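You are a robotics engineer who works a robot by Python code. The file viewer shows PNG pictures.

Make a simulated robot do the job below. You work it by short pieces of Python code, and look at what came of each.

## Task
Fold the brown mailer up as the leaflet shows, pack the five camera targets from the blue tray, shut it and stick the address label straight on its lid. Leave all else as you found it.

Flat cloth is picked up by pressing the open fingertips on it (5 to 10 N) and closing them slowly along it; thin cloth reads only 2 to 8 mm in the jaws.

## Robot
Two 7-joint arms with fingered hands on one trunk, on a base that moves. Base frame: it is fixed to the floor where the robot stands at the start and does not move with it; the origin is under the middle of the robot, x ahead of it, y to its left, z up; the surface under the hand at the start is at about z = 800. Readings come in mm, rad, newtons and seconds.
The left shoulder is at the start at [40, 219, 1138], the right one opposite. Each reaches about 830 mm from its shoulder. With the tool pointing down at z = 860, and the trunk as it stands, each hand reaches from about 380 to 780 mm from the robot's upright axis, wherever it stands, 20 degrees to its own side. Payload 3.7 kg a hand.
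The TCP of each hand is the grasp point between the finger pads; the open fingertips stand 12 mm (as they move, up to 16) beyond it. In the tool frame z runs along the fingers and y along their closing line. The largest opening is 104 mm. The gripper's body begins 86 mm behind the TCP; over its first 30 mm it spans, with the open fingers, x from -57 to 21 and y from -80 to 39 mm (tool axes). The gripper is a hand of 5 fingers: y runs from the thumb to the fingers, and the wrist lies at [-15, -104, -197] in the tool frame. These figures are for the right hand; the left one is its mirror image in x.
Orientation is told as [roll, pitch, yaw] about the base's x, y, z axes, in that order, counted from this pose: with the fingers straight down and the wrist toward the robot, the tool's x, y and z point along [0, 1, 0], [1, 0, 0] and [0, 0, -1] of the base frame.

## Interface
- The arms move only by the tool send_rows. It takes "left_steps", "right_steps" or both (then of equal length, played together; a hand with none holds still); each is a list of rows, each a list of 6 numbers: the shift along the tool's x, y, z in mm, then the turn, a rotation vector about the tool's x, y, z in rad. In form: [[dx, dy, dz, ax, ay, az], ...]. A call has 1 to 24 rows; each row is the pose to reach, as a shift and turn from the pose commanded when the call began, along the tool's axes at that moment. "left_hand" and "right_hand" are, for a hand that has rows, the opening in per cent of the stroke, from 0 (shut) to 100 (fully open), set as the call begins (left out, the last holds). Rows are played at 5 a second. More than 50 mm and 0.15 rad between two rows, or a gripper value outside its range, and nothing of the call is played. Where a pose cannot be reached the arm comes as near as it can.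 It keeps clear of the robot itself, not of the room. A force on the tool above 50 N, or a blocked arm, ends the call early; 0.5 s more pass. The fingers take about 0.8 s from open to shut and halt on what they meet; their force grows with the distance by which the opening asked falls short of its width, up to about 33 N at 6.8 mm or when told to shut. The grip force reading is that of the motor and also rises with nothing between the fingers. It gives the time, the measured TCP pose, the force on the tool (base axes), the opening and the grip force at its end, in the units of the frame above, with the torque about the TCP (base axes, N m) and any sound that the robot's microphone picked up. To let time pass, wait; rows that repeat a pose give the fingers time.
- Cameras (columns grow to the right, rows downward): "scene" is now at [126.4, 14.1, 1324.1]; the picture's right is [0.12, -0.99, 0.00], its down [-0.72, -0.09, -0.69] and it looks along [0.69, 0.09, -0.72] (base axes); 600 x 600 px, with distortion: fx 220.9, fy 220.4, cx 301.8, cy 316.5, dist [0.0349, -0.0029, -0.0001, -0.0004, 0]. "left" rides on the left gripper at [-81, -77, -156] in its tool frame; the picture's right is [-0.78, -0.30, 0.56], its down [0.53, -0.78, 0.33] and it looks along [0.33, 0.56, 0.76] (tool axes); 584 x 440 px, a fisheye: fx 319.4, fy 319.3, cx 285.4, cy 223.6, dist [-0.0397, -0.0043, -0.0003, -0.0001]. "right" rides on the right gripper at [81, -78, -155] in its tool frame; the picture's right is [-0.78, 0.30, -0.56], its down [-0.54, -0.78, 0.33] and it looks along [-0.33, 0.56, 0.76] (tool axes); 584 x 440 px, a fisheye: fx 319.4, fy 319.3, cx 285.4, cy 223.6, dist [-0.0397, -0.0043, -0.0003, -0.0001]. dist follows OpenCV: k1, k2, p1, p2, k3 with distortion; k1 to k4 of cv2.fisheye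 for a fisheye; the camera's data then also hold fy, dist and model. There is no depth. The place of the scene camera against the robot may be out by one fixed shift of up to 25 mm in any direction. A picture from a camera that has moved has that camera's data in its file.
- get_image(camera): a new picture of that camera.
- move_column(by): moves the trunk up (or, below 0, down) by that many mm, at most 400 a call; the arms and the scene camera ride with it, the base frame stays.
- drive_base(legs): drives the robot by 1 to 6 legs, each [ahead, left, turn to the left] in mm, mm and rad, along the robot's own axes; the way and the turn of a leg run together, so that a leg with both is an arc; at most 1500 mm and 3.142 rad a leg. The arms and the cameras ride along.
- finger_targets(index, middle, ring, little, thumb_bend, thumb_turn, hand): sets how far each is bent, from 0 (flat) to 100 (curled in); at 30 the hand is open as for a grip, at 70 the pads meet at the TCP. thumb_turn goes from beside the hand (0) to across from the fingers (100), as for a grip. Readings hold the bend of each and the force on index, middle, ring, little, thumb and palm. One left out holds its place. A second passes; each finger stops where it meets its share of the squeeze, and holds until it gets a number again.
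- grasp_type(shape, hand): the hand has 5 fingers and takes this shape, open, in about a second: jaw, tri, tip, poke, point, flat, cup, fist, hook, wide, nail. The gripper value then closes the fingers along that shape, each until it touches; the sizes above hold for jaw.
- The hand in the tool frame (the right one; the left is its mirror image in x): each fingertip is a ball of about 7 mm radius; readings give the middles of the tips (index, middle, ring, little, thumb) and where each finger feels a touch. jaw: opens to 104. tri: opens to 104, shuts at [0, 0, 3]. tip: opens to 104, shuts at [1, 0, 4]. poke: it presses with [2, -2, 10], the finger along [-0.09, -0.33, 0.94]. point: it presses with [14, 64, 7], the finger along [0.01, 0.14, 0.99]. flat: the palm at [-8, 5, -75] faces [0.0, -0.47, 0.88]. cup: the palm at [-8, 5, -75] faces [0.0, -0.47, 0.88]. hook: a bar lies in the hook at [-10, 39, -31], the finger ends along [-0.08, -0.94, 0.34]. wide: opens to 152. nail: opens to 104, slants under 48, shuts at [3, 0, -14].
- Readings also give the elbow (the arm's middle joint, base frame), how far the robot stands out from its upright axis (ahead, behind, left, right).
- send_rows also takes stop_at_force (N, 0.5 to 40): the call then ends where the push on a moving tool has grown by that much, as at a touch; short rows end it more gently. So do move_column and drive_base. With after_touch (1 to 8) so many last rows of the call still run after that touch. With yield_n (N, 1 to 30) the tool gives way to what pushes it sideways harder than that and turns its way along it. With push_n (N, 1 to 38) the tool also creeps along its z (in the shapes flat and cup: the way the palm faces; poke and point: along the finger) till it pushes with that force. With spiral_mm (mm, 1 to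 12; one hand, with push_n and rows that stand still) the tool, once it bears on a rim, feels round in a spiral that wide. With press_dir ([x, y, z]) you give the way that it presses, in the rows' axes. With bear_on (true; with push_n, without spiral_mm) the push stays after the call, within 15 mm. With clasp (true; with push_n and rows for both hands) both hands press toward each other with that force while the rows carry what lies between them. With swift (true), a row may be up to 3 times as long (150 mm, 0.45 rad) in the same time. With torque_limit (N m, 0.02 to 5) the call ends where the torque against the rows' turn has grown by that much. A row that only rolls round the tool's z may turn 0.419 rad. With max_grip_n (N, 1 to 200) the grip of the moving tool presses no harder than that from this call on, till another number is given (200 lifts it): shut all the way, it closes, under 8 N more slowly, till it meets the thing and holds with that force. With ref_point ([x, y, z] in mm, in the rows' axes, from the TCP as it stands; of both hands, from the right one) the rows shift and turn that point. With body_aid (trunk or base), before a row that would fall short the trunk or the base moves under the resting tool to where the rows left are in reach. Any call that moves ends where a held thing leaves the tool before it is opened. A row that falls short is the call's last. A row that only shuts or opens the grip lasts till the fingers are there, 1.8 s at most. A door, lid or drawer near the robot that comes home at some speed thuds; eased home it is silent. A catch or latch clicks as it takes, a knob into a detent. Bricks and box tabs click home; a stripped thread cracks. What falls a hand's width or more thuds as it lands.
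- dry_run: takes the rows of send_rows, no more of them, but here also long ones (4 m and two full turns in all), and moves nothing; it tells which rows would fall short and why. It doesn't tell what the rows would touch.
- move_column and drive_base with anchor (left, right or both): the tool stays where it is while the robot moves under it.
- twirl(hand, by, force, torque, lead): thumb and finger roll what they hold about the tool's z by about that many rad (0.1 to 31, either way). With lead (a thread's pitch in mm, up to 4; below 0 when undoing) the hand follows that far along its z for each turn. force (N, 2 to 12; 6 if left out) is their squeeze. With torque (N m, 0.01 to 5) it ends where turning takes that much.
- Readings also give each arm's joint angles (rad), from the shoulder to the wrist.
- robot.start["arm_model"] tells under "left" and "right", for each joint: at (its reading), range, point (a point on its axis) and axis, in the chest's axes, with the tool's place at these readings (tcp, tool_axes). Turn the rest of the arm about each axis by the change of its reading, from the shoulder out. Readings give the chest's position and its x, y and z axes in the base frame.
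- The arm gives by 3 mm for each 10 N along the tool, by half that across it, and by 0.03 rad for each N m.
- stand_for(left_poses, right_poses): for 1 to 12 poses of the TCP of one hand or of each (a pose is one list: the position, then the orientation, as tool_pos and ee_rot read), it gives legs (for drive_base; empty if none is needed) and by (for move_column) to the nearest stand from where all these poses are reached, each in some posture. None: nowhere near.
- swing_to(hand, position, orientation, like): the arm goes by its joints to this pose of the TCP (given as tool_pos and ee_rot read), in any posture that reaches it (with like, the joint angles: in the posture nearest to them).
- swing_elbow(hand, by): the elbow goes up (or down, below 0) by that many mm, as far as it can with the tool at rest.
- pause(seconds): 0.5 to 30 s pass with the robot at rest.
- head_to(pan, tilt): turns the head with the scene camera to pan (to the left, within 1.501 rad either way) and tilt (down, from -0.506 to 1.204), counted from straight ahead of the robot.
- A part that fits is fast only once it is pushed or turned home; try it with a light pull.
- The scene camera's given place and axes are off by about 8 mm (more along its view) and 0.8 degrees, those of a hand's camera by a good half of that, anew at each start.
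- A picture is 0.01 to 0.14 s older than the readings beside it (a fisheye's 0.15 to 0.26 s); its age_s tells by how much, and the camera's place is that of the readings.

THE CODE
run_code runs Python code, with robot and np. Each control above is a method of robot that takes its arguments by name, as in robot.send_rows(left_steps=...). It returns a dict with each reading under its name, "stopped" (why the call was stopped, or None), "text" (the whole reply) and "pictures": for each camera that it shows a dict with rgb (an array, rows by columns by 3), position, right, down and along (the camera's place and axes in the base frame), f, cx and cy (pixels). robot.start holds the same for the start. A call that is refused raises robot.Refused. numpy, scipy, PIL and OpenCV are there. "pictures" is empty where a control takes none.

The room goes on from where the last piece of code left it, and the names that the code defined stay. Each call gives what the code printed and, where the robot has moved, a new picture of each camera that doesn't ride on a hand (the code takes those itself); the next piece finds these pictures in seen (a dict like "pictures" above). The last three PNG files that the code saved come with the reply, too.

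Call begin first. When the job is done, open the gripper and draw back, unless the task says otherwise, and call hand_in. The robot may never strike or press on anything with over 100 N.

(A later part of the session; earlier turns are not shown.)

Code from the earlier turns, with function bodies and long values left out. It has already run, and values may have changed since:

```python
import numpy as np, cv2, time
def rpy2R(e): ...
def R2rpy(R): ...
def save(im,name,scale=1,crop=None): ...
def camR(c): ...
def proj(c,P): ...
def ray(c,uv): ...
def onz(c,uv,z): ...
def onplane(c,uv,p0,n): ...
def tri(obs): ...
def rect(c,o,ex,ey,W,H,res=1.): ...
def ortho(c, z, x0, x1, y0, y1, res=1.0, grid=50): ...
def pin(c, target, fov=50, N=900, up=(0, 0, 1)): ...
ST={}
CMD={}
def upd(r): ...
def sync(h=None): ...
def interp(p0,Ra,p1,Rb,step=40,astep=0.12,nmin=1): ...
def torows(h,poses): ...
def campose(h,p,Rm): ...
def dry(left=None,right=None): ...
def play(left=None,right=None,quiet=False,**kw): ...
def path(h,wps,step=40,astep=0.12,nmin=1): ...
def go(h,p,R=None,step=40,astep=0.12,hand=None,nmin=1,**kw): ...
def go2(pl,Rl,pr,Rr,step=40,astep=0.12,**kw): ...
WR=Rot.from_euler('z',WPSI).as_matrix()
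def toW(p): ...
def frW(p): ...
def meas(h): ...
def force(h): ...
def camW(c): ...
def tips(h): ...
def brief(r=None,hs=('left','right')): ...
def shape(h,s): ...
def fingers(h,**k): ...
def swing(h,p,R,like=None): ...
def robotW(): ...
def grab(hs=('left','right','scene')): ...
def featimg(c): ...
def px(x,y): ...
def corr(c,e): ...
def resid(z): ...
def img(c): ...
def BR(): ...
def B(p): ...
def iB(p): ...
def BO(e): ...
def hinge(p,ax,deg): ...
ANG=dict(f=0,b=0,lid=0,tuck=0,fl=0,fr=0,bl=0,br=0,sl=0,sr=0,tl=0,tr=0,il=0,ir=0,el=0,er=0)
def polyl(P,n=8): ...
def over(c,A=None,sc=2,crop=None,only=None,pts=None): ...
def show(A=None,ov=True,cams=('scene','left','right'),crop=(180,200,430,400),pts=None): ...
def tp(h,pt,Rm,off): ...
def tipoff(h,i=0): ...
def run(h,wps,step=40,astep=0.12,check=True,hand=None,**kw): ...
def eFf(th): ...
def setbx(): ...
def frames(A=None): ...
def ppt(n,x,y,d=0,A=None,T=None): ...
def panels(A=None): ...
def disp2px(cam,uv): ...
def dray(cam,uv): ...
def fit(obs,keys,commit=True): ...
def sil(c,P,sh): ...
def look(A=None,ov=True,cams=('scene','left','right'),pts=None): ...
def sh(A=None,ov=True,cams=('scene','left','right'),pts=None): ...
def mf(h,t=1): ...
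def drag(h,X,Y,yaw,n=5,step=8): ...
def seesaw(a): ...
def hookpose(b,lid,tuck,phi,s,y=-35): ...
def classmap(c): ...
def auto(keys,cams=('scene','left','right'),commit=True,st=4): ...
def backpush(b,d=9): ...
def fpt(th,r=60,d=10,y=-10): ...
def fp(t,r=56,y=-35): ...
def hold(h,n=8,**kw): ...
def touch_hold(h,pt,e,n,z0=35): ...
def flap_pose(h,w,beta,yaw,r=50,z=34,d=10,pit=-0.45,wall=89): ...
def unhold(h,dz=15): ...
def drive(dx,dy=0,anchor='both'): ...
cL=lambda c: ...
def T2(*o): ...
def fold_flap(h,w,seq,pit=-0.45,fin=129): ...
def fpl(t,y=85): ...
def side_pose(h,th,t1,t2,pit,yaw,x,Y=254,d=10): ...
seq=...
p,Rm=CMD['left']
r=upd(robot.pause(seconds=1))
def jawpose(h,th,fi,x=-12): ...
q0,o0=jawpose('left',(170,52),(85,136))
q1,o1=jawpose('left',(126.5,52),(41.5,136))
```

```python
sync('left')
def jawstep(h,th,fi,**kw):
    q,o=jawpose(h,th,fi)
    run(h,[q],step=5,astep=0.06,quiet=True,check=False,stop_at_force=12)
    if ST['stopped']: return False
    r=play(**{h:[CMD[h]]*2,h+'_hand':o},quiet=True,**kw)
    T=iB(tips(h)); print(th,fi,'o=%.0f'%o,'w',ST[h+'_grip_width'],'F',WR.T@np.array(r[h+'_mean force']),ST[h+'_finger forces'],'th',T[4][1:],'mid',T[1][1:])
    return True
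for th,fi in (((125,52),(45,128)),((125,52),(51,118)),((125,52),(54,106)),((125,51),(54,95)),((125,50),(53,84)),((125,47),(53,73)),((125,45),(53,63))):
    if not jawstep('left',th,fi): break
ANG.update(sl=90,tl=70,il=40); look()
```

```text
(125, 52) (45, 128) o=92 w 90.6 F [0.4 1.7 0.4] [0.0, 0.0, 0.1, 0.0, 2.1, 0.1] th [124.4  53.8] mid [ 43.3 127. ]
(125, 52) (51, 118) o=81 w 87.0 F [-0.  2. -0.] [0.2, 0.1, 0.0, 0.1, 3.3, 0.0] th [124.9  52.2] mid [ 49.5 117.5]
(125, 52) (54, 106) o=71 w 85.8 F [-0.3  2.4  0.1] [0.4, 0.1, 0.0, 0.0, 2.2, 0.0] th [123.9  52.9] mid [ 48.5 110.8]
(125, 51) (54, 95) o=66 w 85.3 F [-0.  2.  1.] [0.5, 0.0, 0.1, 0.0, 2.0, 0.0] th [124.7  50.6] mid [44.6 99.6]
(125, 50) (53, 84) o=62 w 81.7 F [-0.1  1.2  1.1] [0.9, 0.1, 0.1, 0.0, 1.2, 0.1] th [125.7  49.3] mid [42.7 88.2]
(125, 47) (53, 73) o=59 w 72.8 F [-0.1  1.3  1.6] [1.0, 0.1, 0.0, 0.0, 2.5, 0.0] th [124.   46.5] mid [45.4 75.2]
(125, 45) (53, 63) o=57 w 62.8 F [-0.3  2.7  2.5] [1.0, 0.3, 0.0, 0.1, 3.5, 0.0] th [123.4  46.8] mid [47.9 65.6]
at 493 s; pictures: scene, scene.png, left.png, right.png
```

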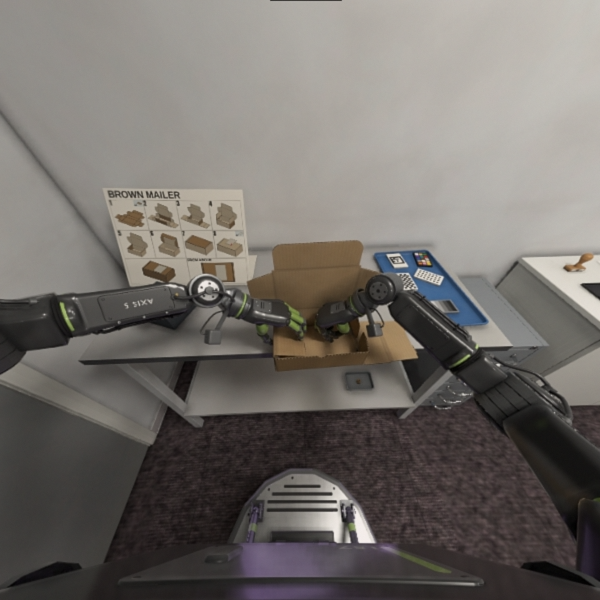

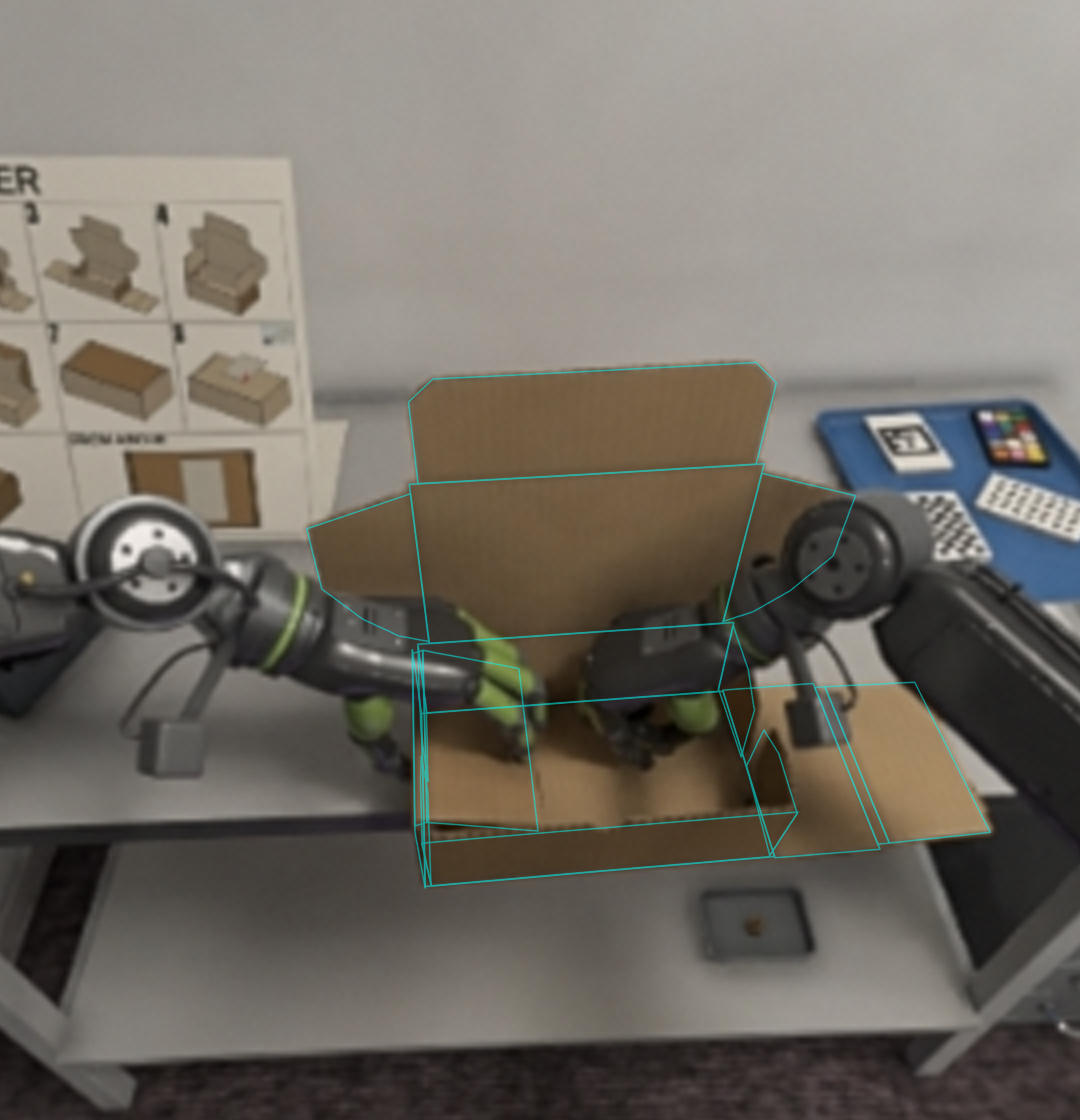

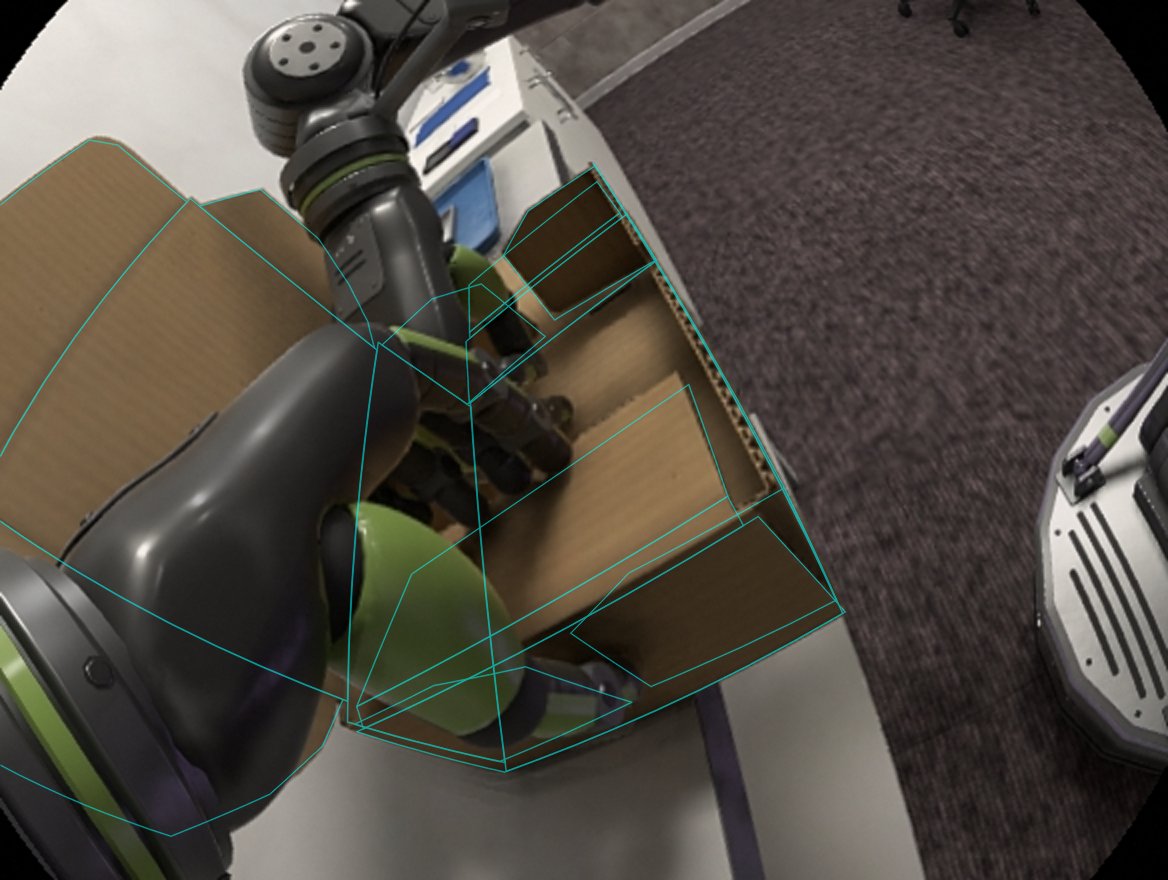

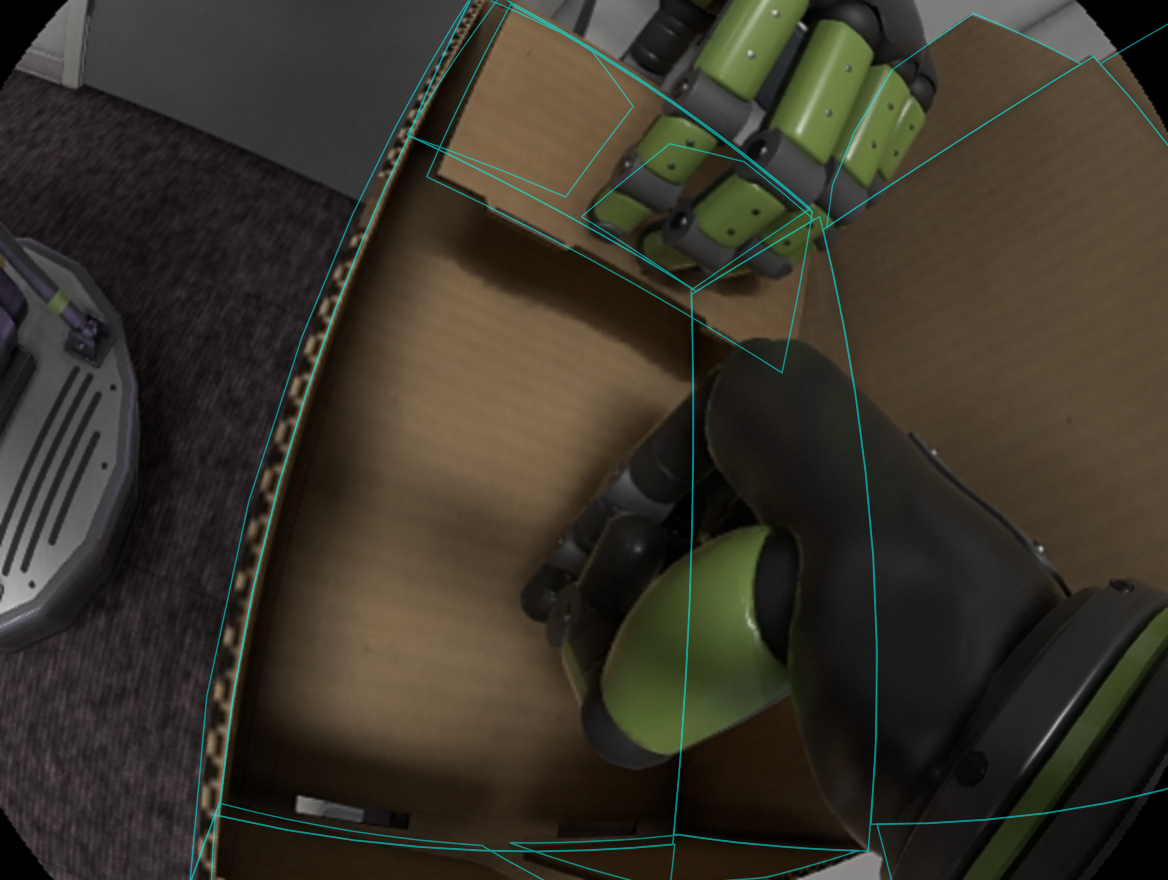

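```python
def jawstep(h,th,fi,n=4,**kw):
    q,o=jawpose(h,th,fi)
    run(h,[q],step=5,astep=0.06,quiet=True,check=False,stop_at_force=12)
    if ST['stopped']: return False
    r=play(**{h:[CMD[h]]*n,h+'_hand':o},quiet=True,**kw)
    T=iB(tips(h)); print(th,fi,'o=%.0f'%o,'w',ST[h+'_grip_width'],'F',WR.T@np.array(r[h+'_mean force']),ST[h+'_finger forces'],'th',T[4][1:],'idx',T[0][1:])
    return True
for th,fi in (((125,42),(57,54)),((125,38),(62,46)),((125,35),(68,39)),((125,32),(76,33)),((125,30),(84,30))):
    if not jawstep('left',th,fi): break
ANG.update(sl=90,tl=85,il=70); look()
```

```text
(125, 42) (57, 54) o=52 w 58.3 F [-0.8  2.4  2.8] [1.2, 0.5, 0.0, 0.1, 3.8, 0.0] th [124.3  43.5] idx [53.4 54.7]
(125, 38) (62, 46) o=47 w 49.5 F [-0.3  4.4  3.1] [0.9, 0.1, 0.4, 0.0, 2.9, 0.1] th [124.5  40.9] idx [61.8 47.7]
STOPPED: stopped in row 4 (left hand): the held thing left the tool; the commanded pose is now the measured one
(125, 35) (68, 39) o=41 w 42.4 F [-1.1  3.2  1.1] [0.3, 0.5, 0.0, 0.0, 0.0, 0.0] th [123.3  35.2] idx [65.3 39.2]
STOPPED: stopped in row 1 (left hand): the held thing left the tool; the commanded pose is now the measured one
at 502 s; pictures: scene, scene.png, left.png, right.png
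```

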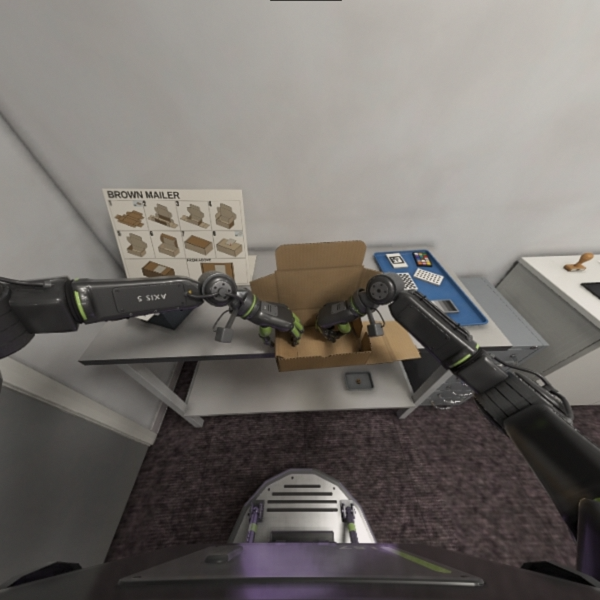

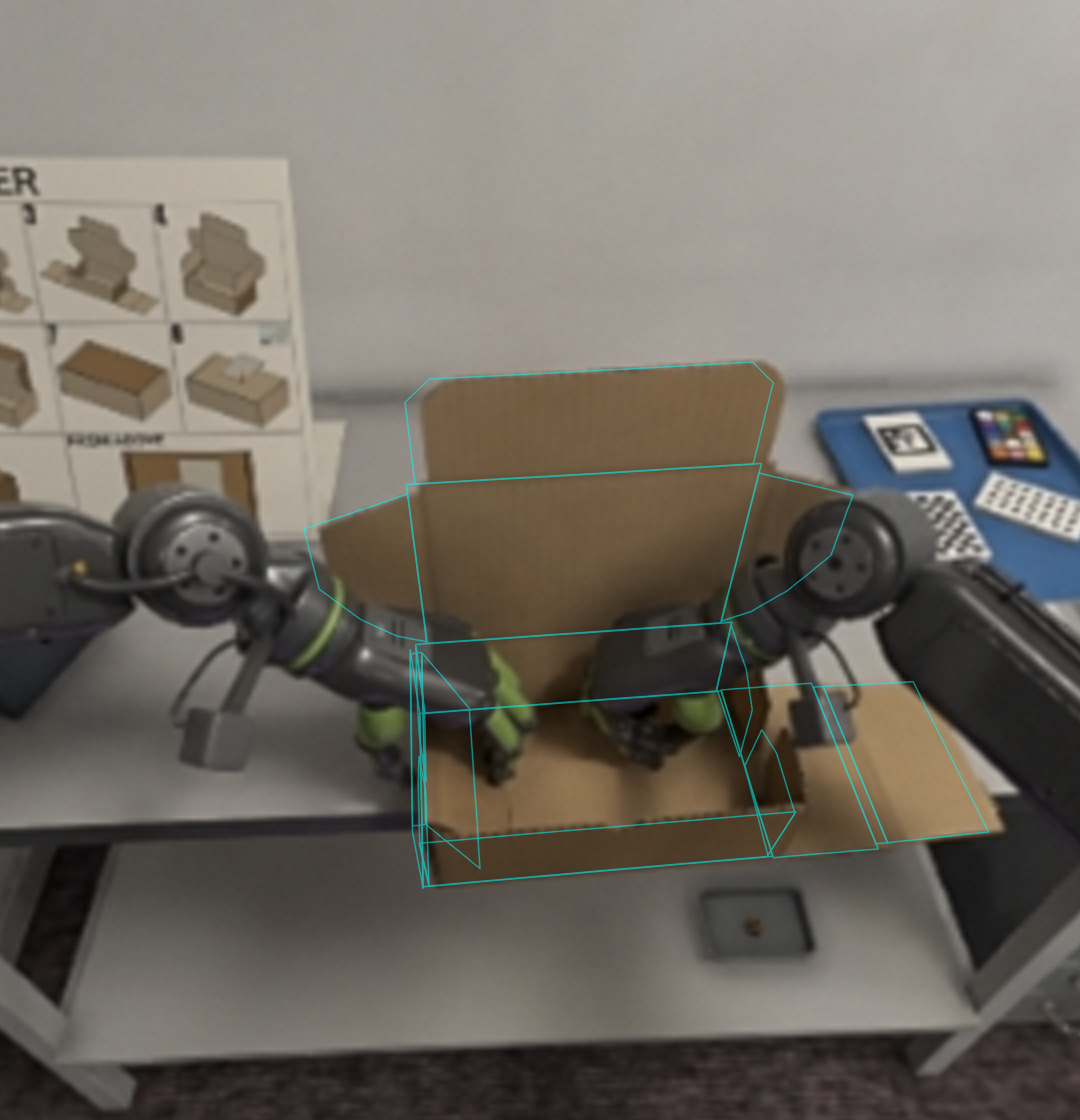

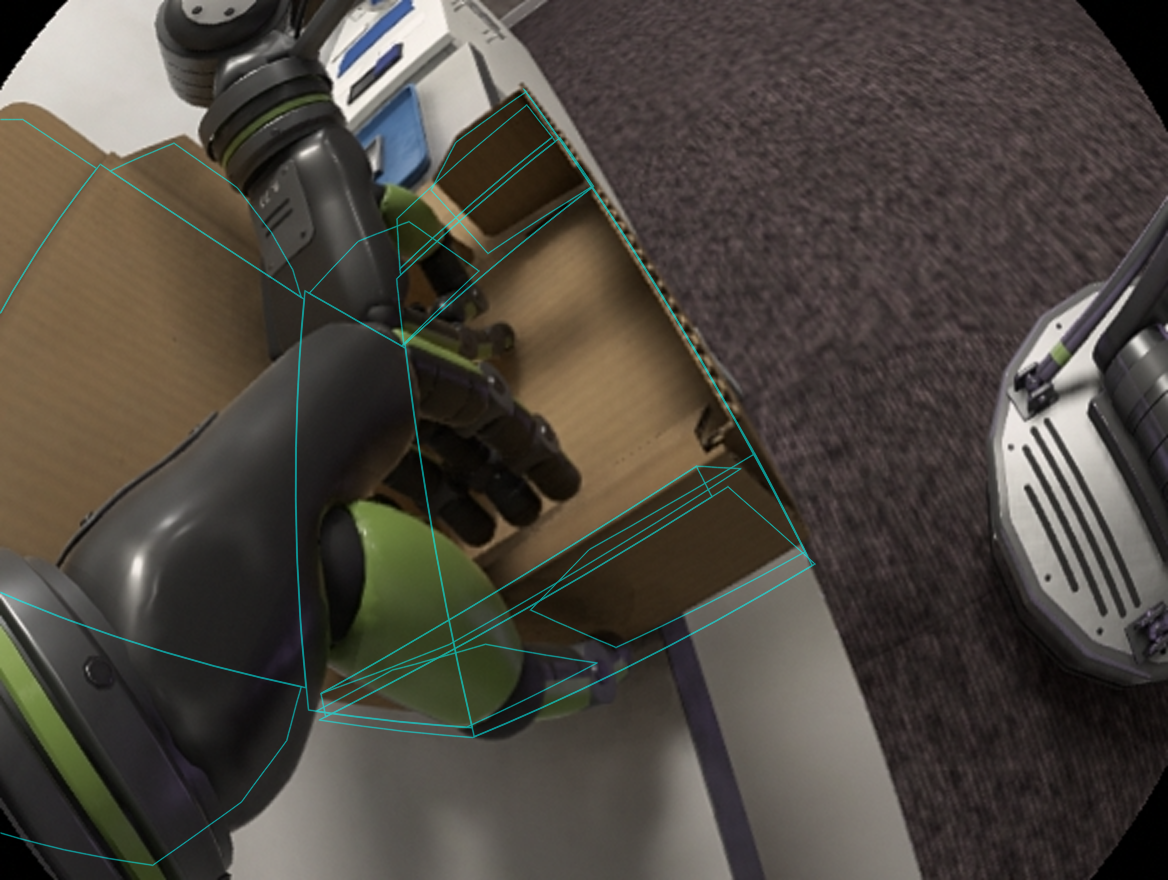

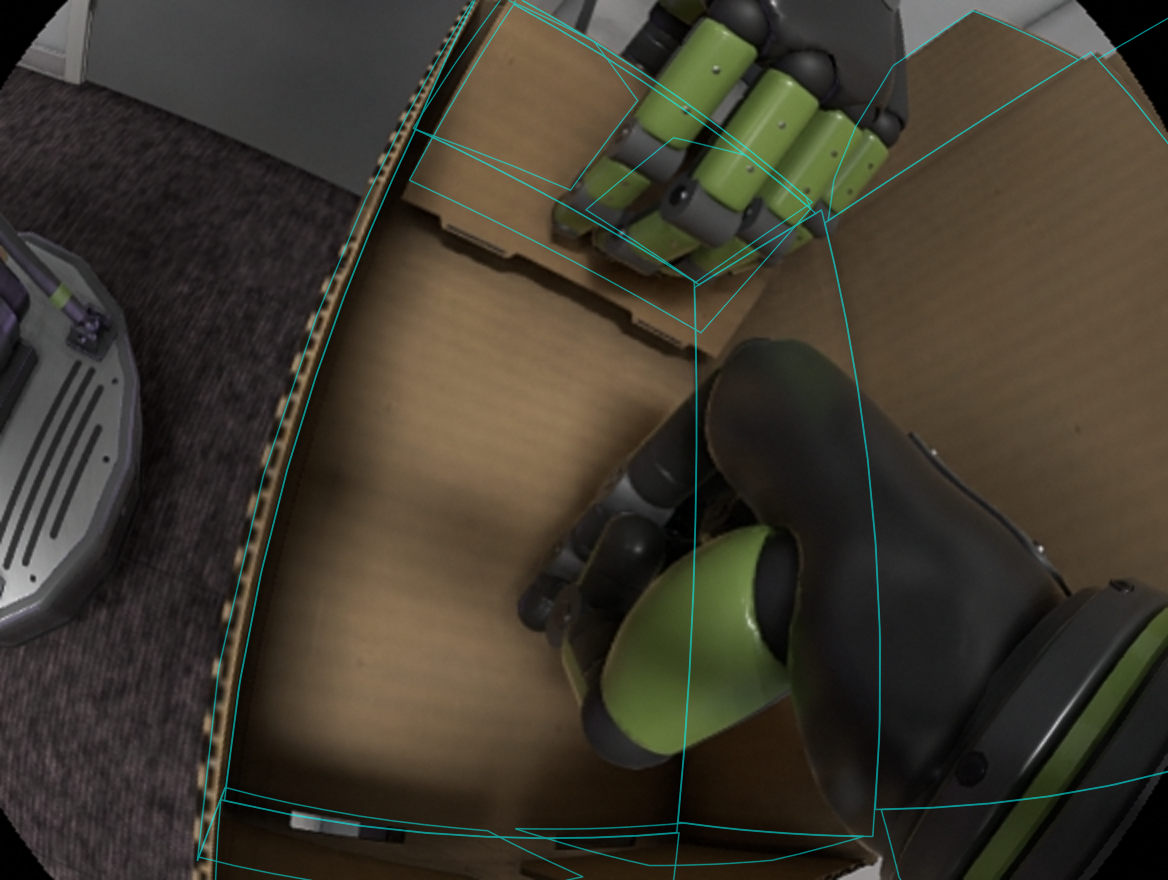

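```python
ANG.update(tl=85,il=55); auto(['X','Y','yaw','b','f'])
r=upd(robot.pause(seconds=1)); brief(); print({k:v for k,v in r.items() if 'touch' in k or 'mean' in k or 'torque' in k or 'bend' in k or 'grasp' in k})
print(iB(tips('left')),iB(meas('left')[0]))
sh()
```

```text
{'X': -108.5, 'Y': -49.0, 'yaw': 5.7, 'b': 86.8, 'f': 84.8} loss 45315 -> 42012
t=502.6
 left p=[-125.4   51.1   43.1] rpy=[0.01, -0.07, -1.48] F=[ 0.4 -0.9  1.5] w=42.3 ff=[0.5, 0.5, 0.0, 0.0, 0.1, 0.1] err=0.2
 right p=[-88.7 -78.3   6.2] rpy=[-0.0, -0.0, 1.4] F=[-0.7 -6.5 21.3] w=0.1 ff=[21.4, 0.0, 0.0, 0.0, 0.0, 0.0] err=9.9
{'left_mean force': [0.03, -0.53, 0.55], 'left_wrist_torque': [-0.05, 0.0, -0.01], 'left_grasp_force': 0.1, 'left_bend': [54.0, 54.0, 54.0, 54.0, 53.0, 100.0], 'left_touch': [[-4.9, 22.7, 8.4], [11.0, 23.5, 9.0], None, None, None], 'right_mean force': [-1.5, -4.88, 21.21], 'right_wrist_torque': [-0.2, 0.32, 0.07], 'right_grasp_force': 0.1, 'right_bend': [77.0, 93.0, 95.0, 96.0, 100.0, 100.0], 'right_touch': [[8.1, -13.5, 2.7], None, None, None, None]}
[[-13.   73.4  40.4]
 [  3.5  72.8  41.4]
 [ 20.6  71.9  45.7]
 [ 36.6  72.1  57.2]
 [ -5.9 130.4  37.2]] [ -6.8 101.3  43.1]
at 503 s; pictures: scene, scene.png, left.png, right.png
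```

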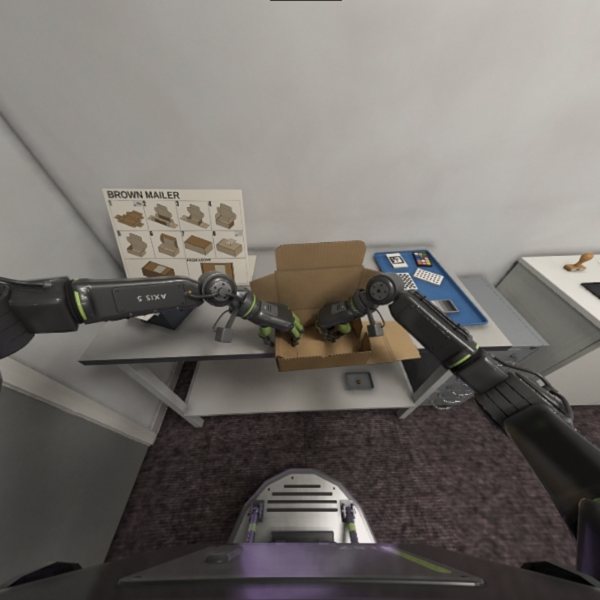

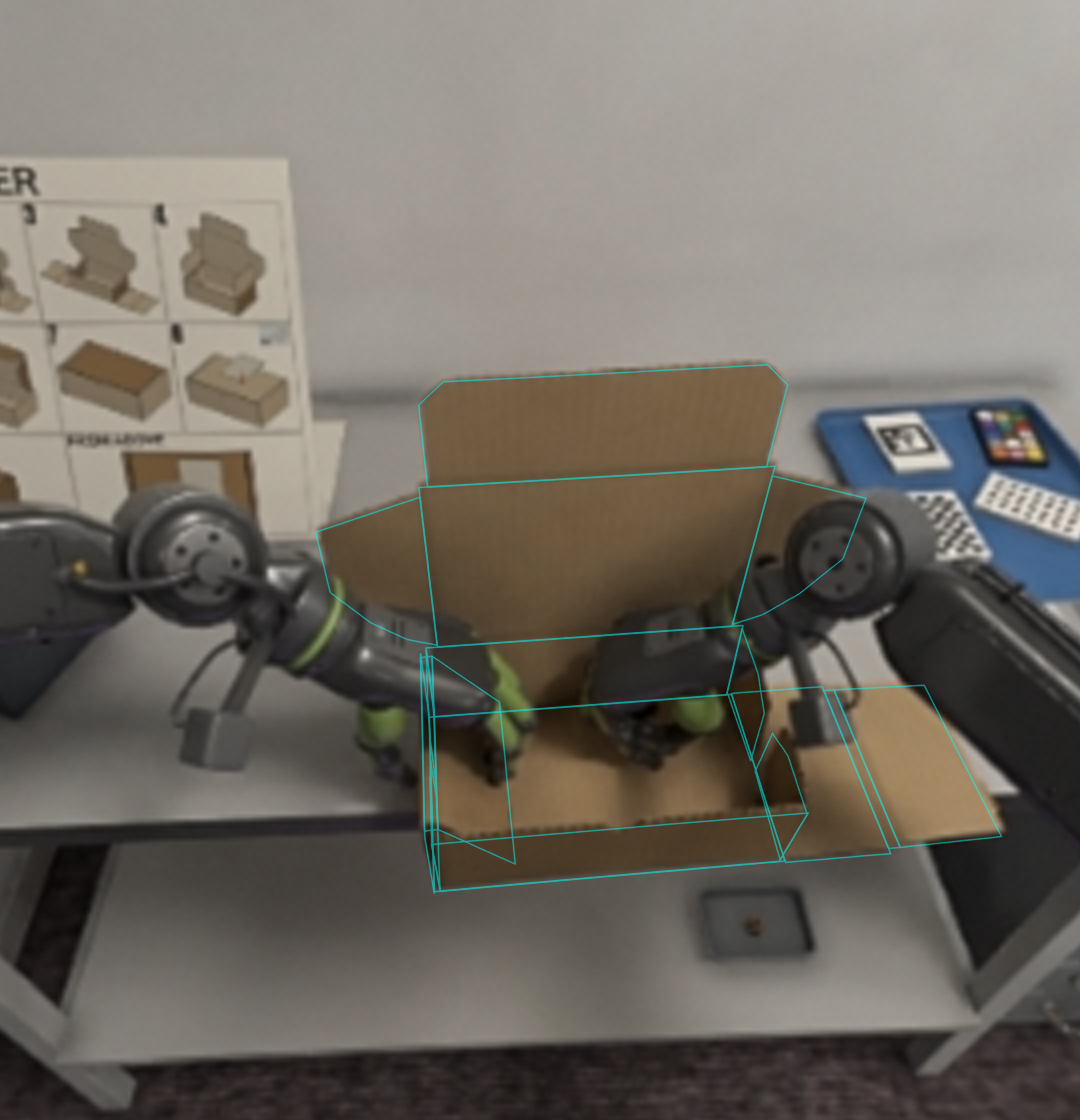

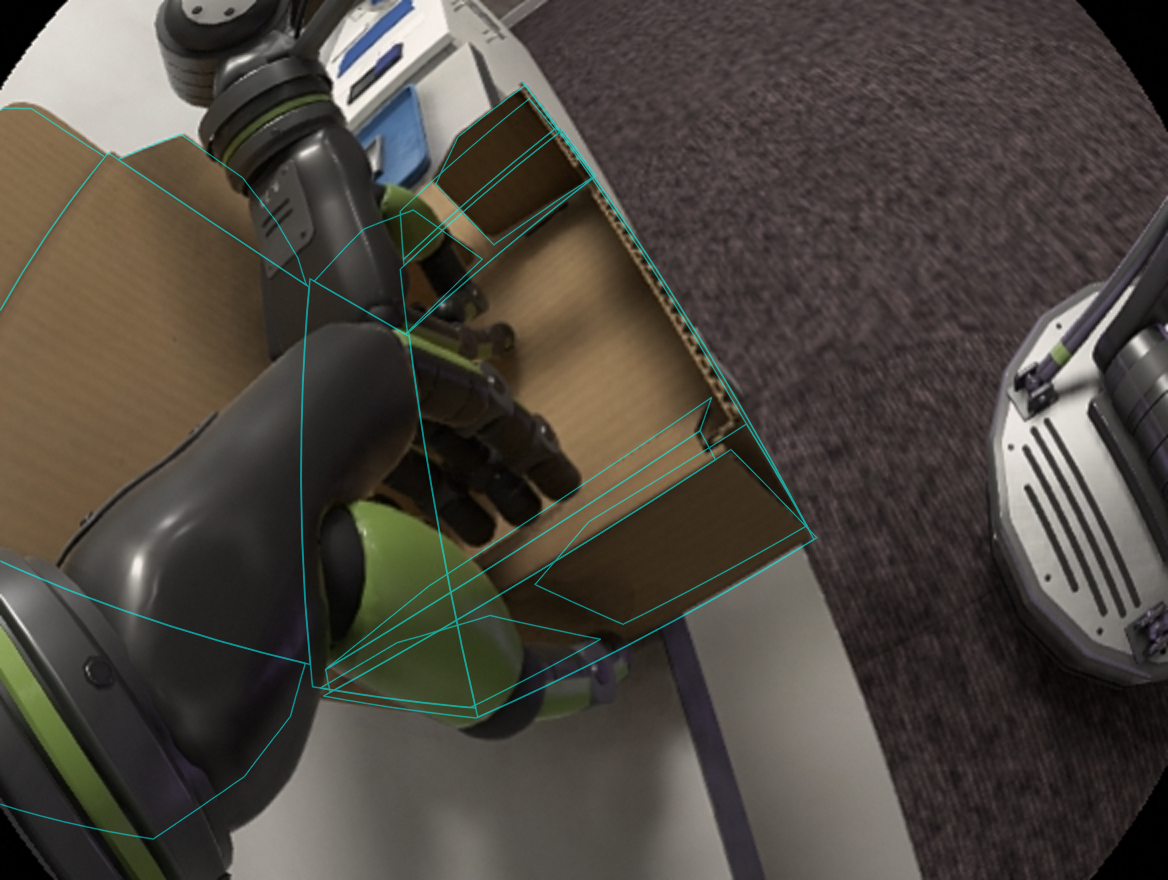

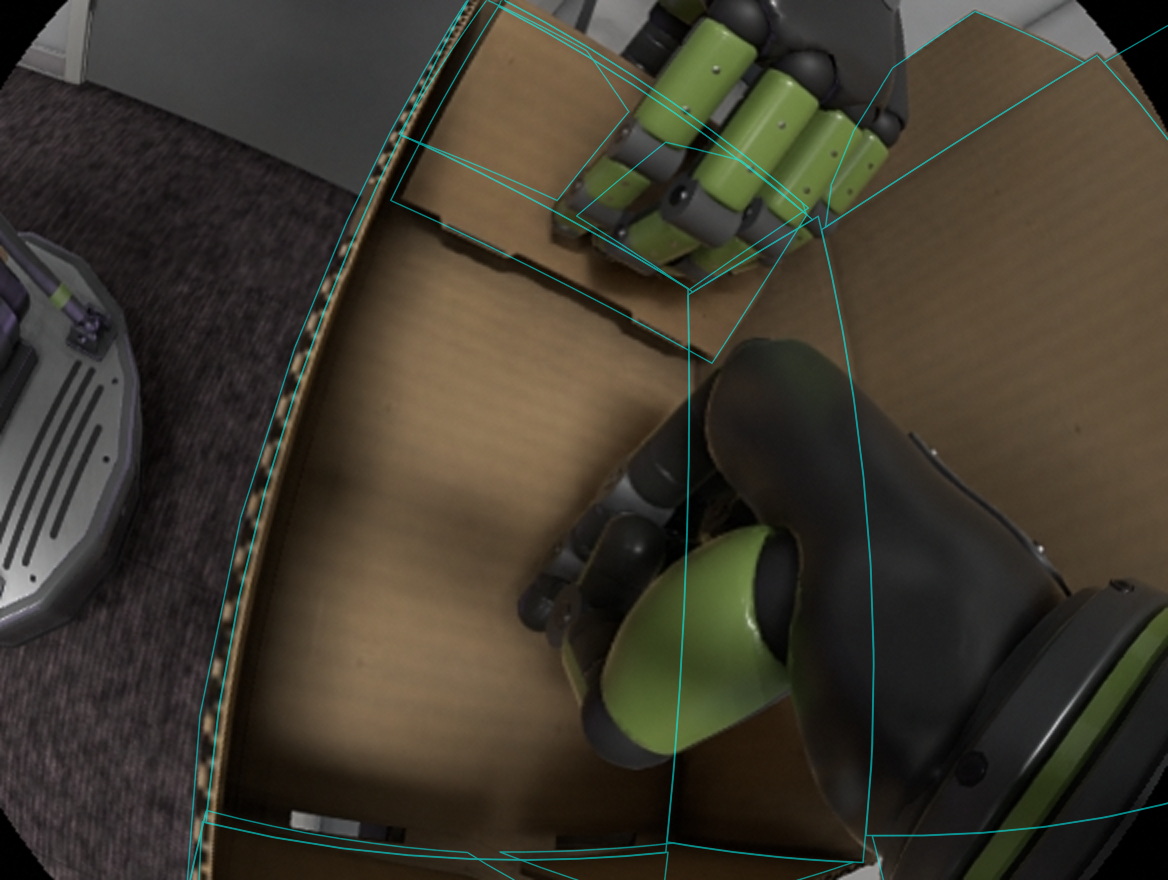

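```python
sync(); p,Rm=CMD['right']; go('right',p+[0,0,0.8],nmin=2)
for th,fi in (((125,35),(71,38)),((125,32),(78,32)),((125,30),(86,29)),((125,28),(92,28))):
    if not jawstep('left',th,fi): break
ANG.update(sl=90,tl=88,il=80); look(); brief()
```

```text
t=503.5
 right p=[-88.7 -78.5   6.4] rpy=[-0.0, 0.0, 1.41] F=[ 0.7 -6.3 20.9] w=0.1 ff=[20.6, 0.0, 0.1, 0.0, 0.0, 0.0] err=0.6
(125, 35) (71, 38) o=38 w 39.5 F [ 0.  -0.6  0.5] [0.3, 0.6, 0.0, 0.0, 0.0, 0.0] th [126.4  33.4] idx [70.7 35.3]
(125, 32) (78, 32) o=31 w 26.2 F [-0.3  1.4  0.5] [1.0, 0.3, 0.0, 0.0, 3.8, 0.0] th [123.   30.3] idx [84.1 29.1]
(125, 30) (86, 29) o=23 w 25.8 F [0.3 0.6 0.4] [0.5, 0.2, 0.6, 0.0, 1.8, 0.1] th [124.7  29. ] idx [88.  26.8]
(125, 28) (92, 28) o=17 w 20.3 F [-0.3 -1.2  2.4] [3.7, 1.9, 1.7, 0.0, 6.6, 0.1] th [123.   29.9] idx [92.3 27.7]
t=512.7
 left p=[-132.4   58.3   30.7] rpy=[0.0, 0.0, -1.47] F=[-0.5 -0.5  3.1] w=20.3 ff=[3.7, 1.9, 1.7, 0.0, 6.6, 0.1] err=1.4
 right p=[-88.  -75.5   6.3] rpy=[-0.01, -0.0, 1.41] F=[-0.8 -6.4 21.2] w=0.1 ff=[21.3, 0.0, 0.0, 0.0, 0.0, 0.1] err=3.0
at 513 s; pictures: scene, scene.png, left.png, right.png
```

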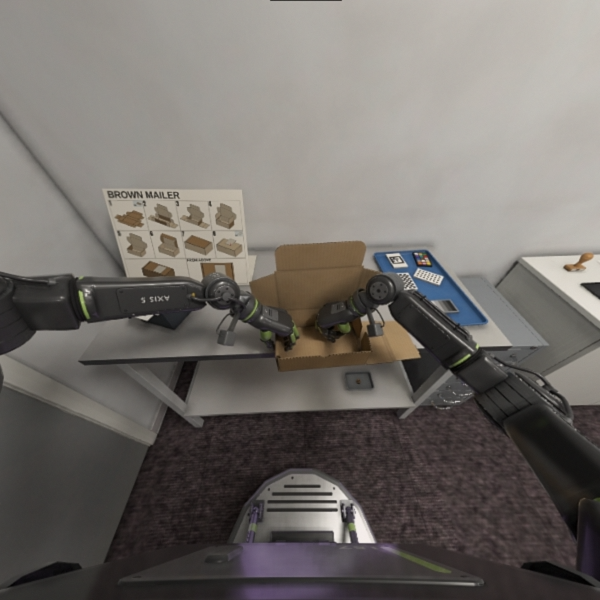

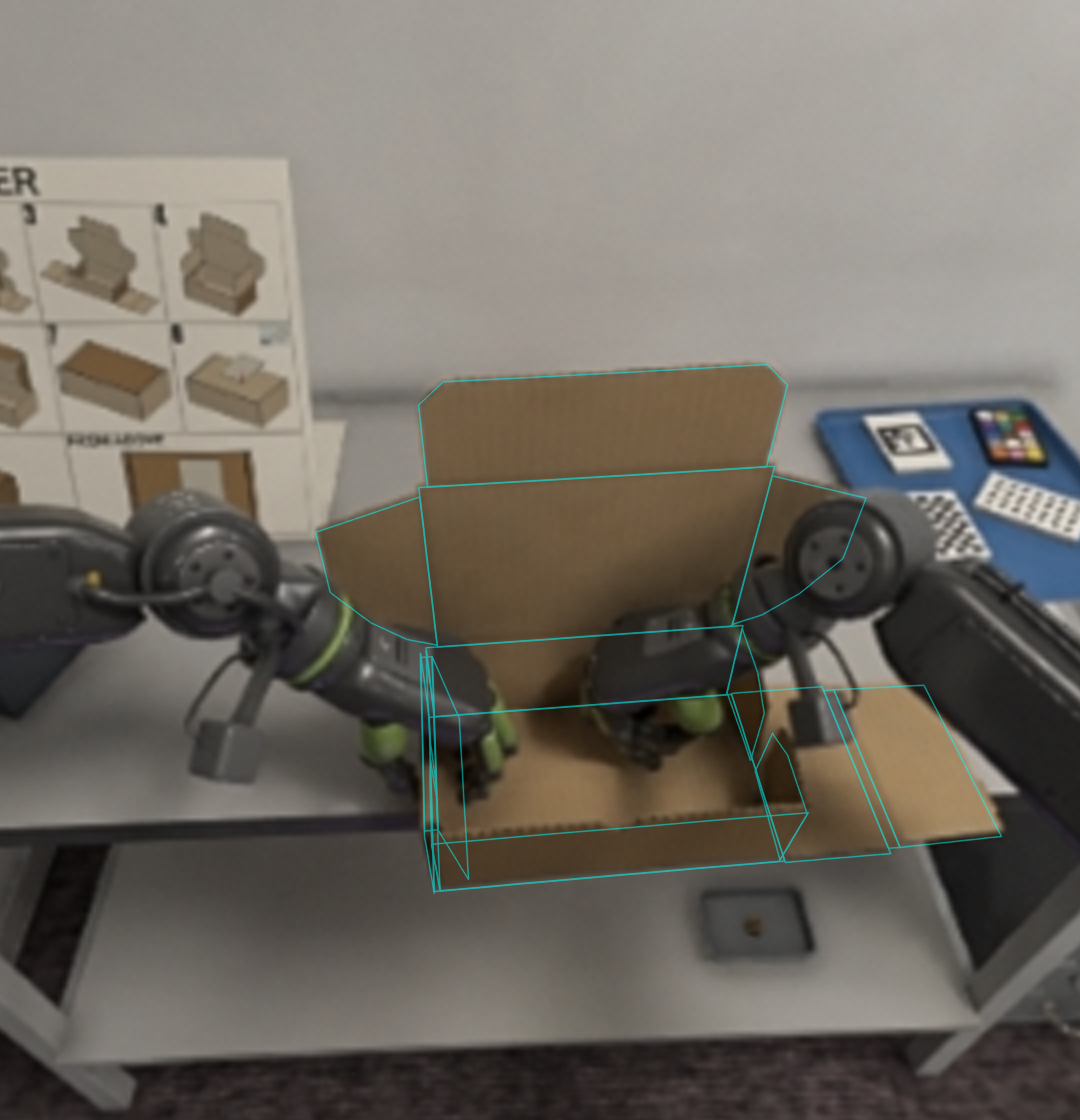

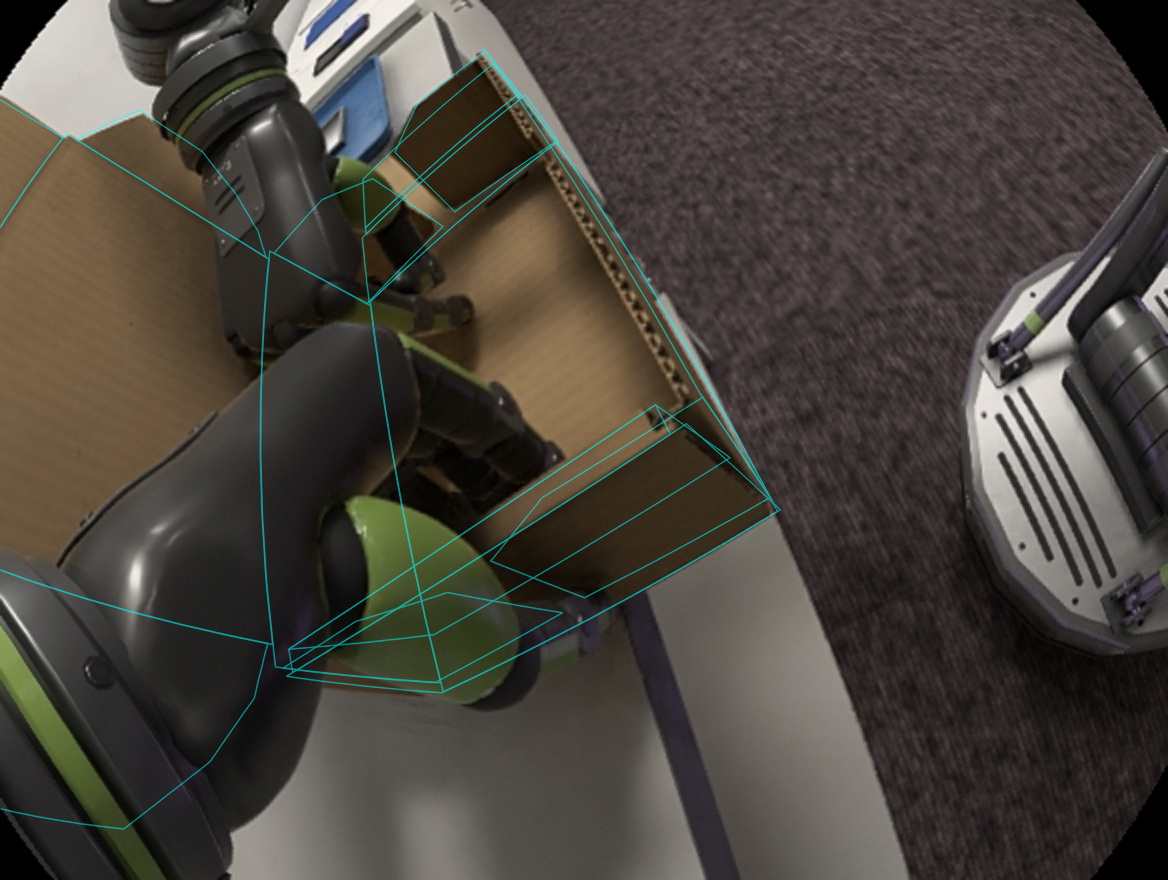

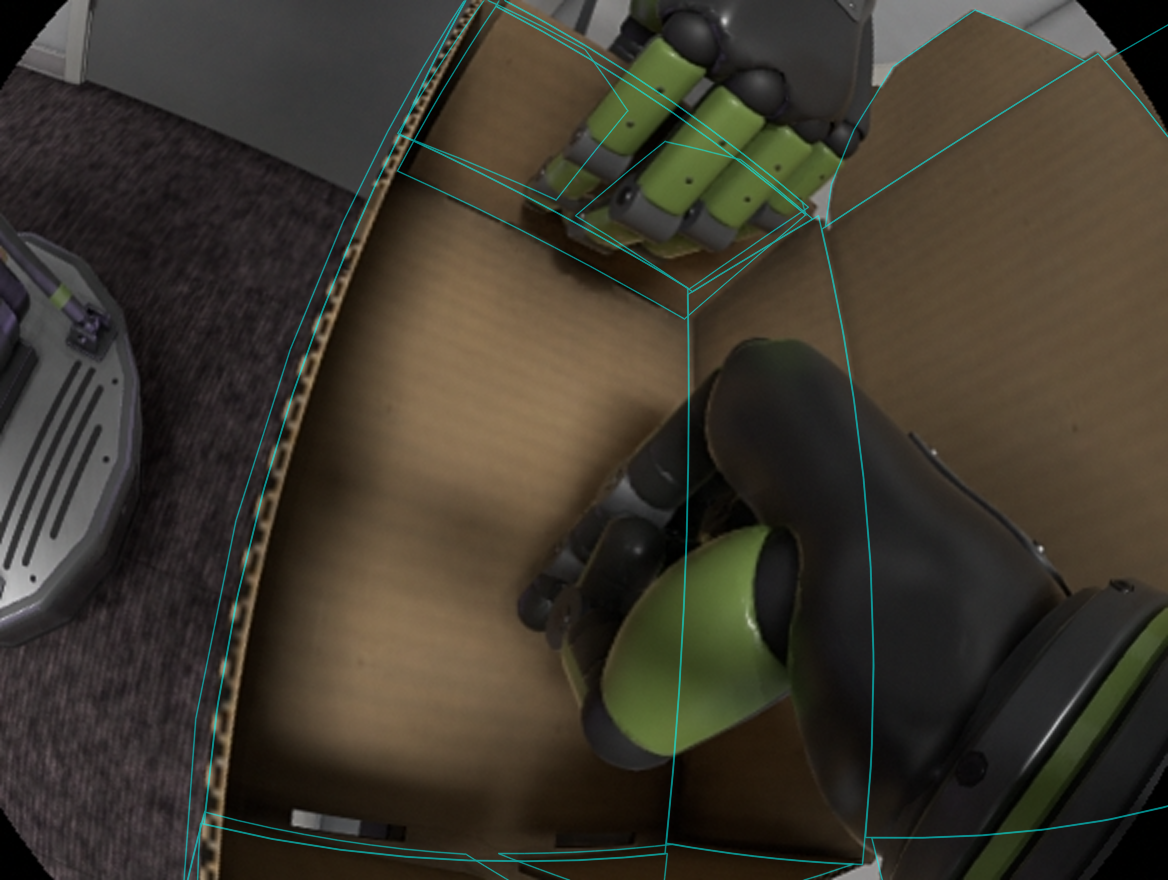

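```python
for th,fi in (((125.5,28),(96,28)),((125.5,28),(99,28)),((124,28),(101,28))):
    if not jawstep('left',th,fi,n=5): break
    print([l for l in ST['text'].split('\n') if not l.startswith(('left','right','trunk','robot','stands','chest','head'))])
ANG.update(sl=90,tl=90,il=90); look(); brief()
```

```text
>> heard: click, click, click, click
(125.5, 28) (96, 28) o=14 w 13.8 F [-0.5  2.3  1.9] [0.0, 0.1, 0.1, 0.0, 1.8, 0.0] th [124.   27.2] idx [98.7 25.3]
['time_s: 514.9', 'heard: click, click, click, click']
STOPPED: stopped in row 1 (left hand): the held thing left the tool; the commanded pose is now the measured one
t=515.6
 left p=[-131.6   62.1   28.6] rpy=[-0.0, 0.0, -1.47] F=[ 0.   1.2 -0.5] w=12.5 ff=[0.0, 0.1, 0.0, 0.0, 1.0, 0.0] err=0.0
 right p=[-88.  -76.3  11.6] rpy=[-0.0, 0.0, 1.41] F=[-1.5 -3.5 11.3] w=0.1 ff=[11.0, 0.0, 0.0, 0.1, 0.0, 0.1] err=5.1
at 516 s; pictures: scene, scene.png, left.png, right.png
```

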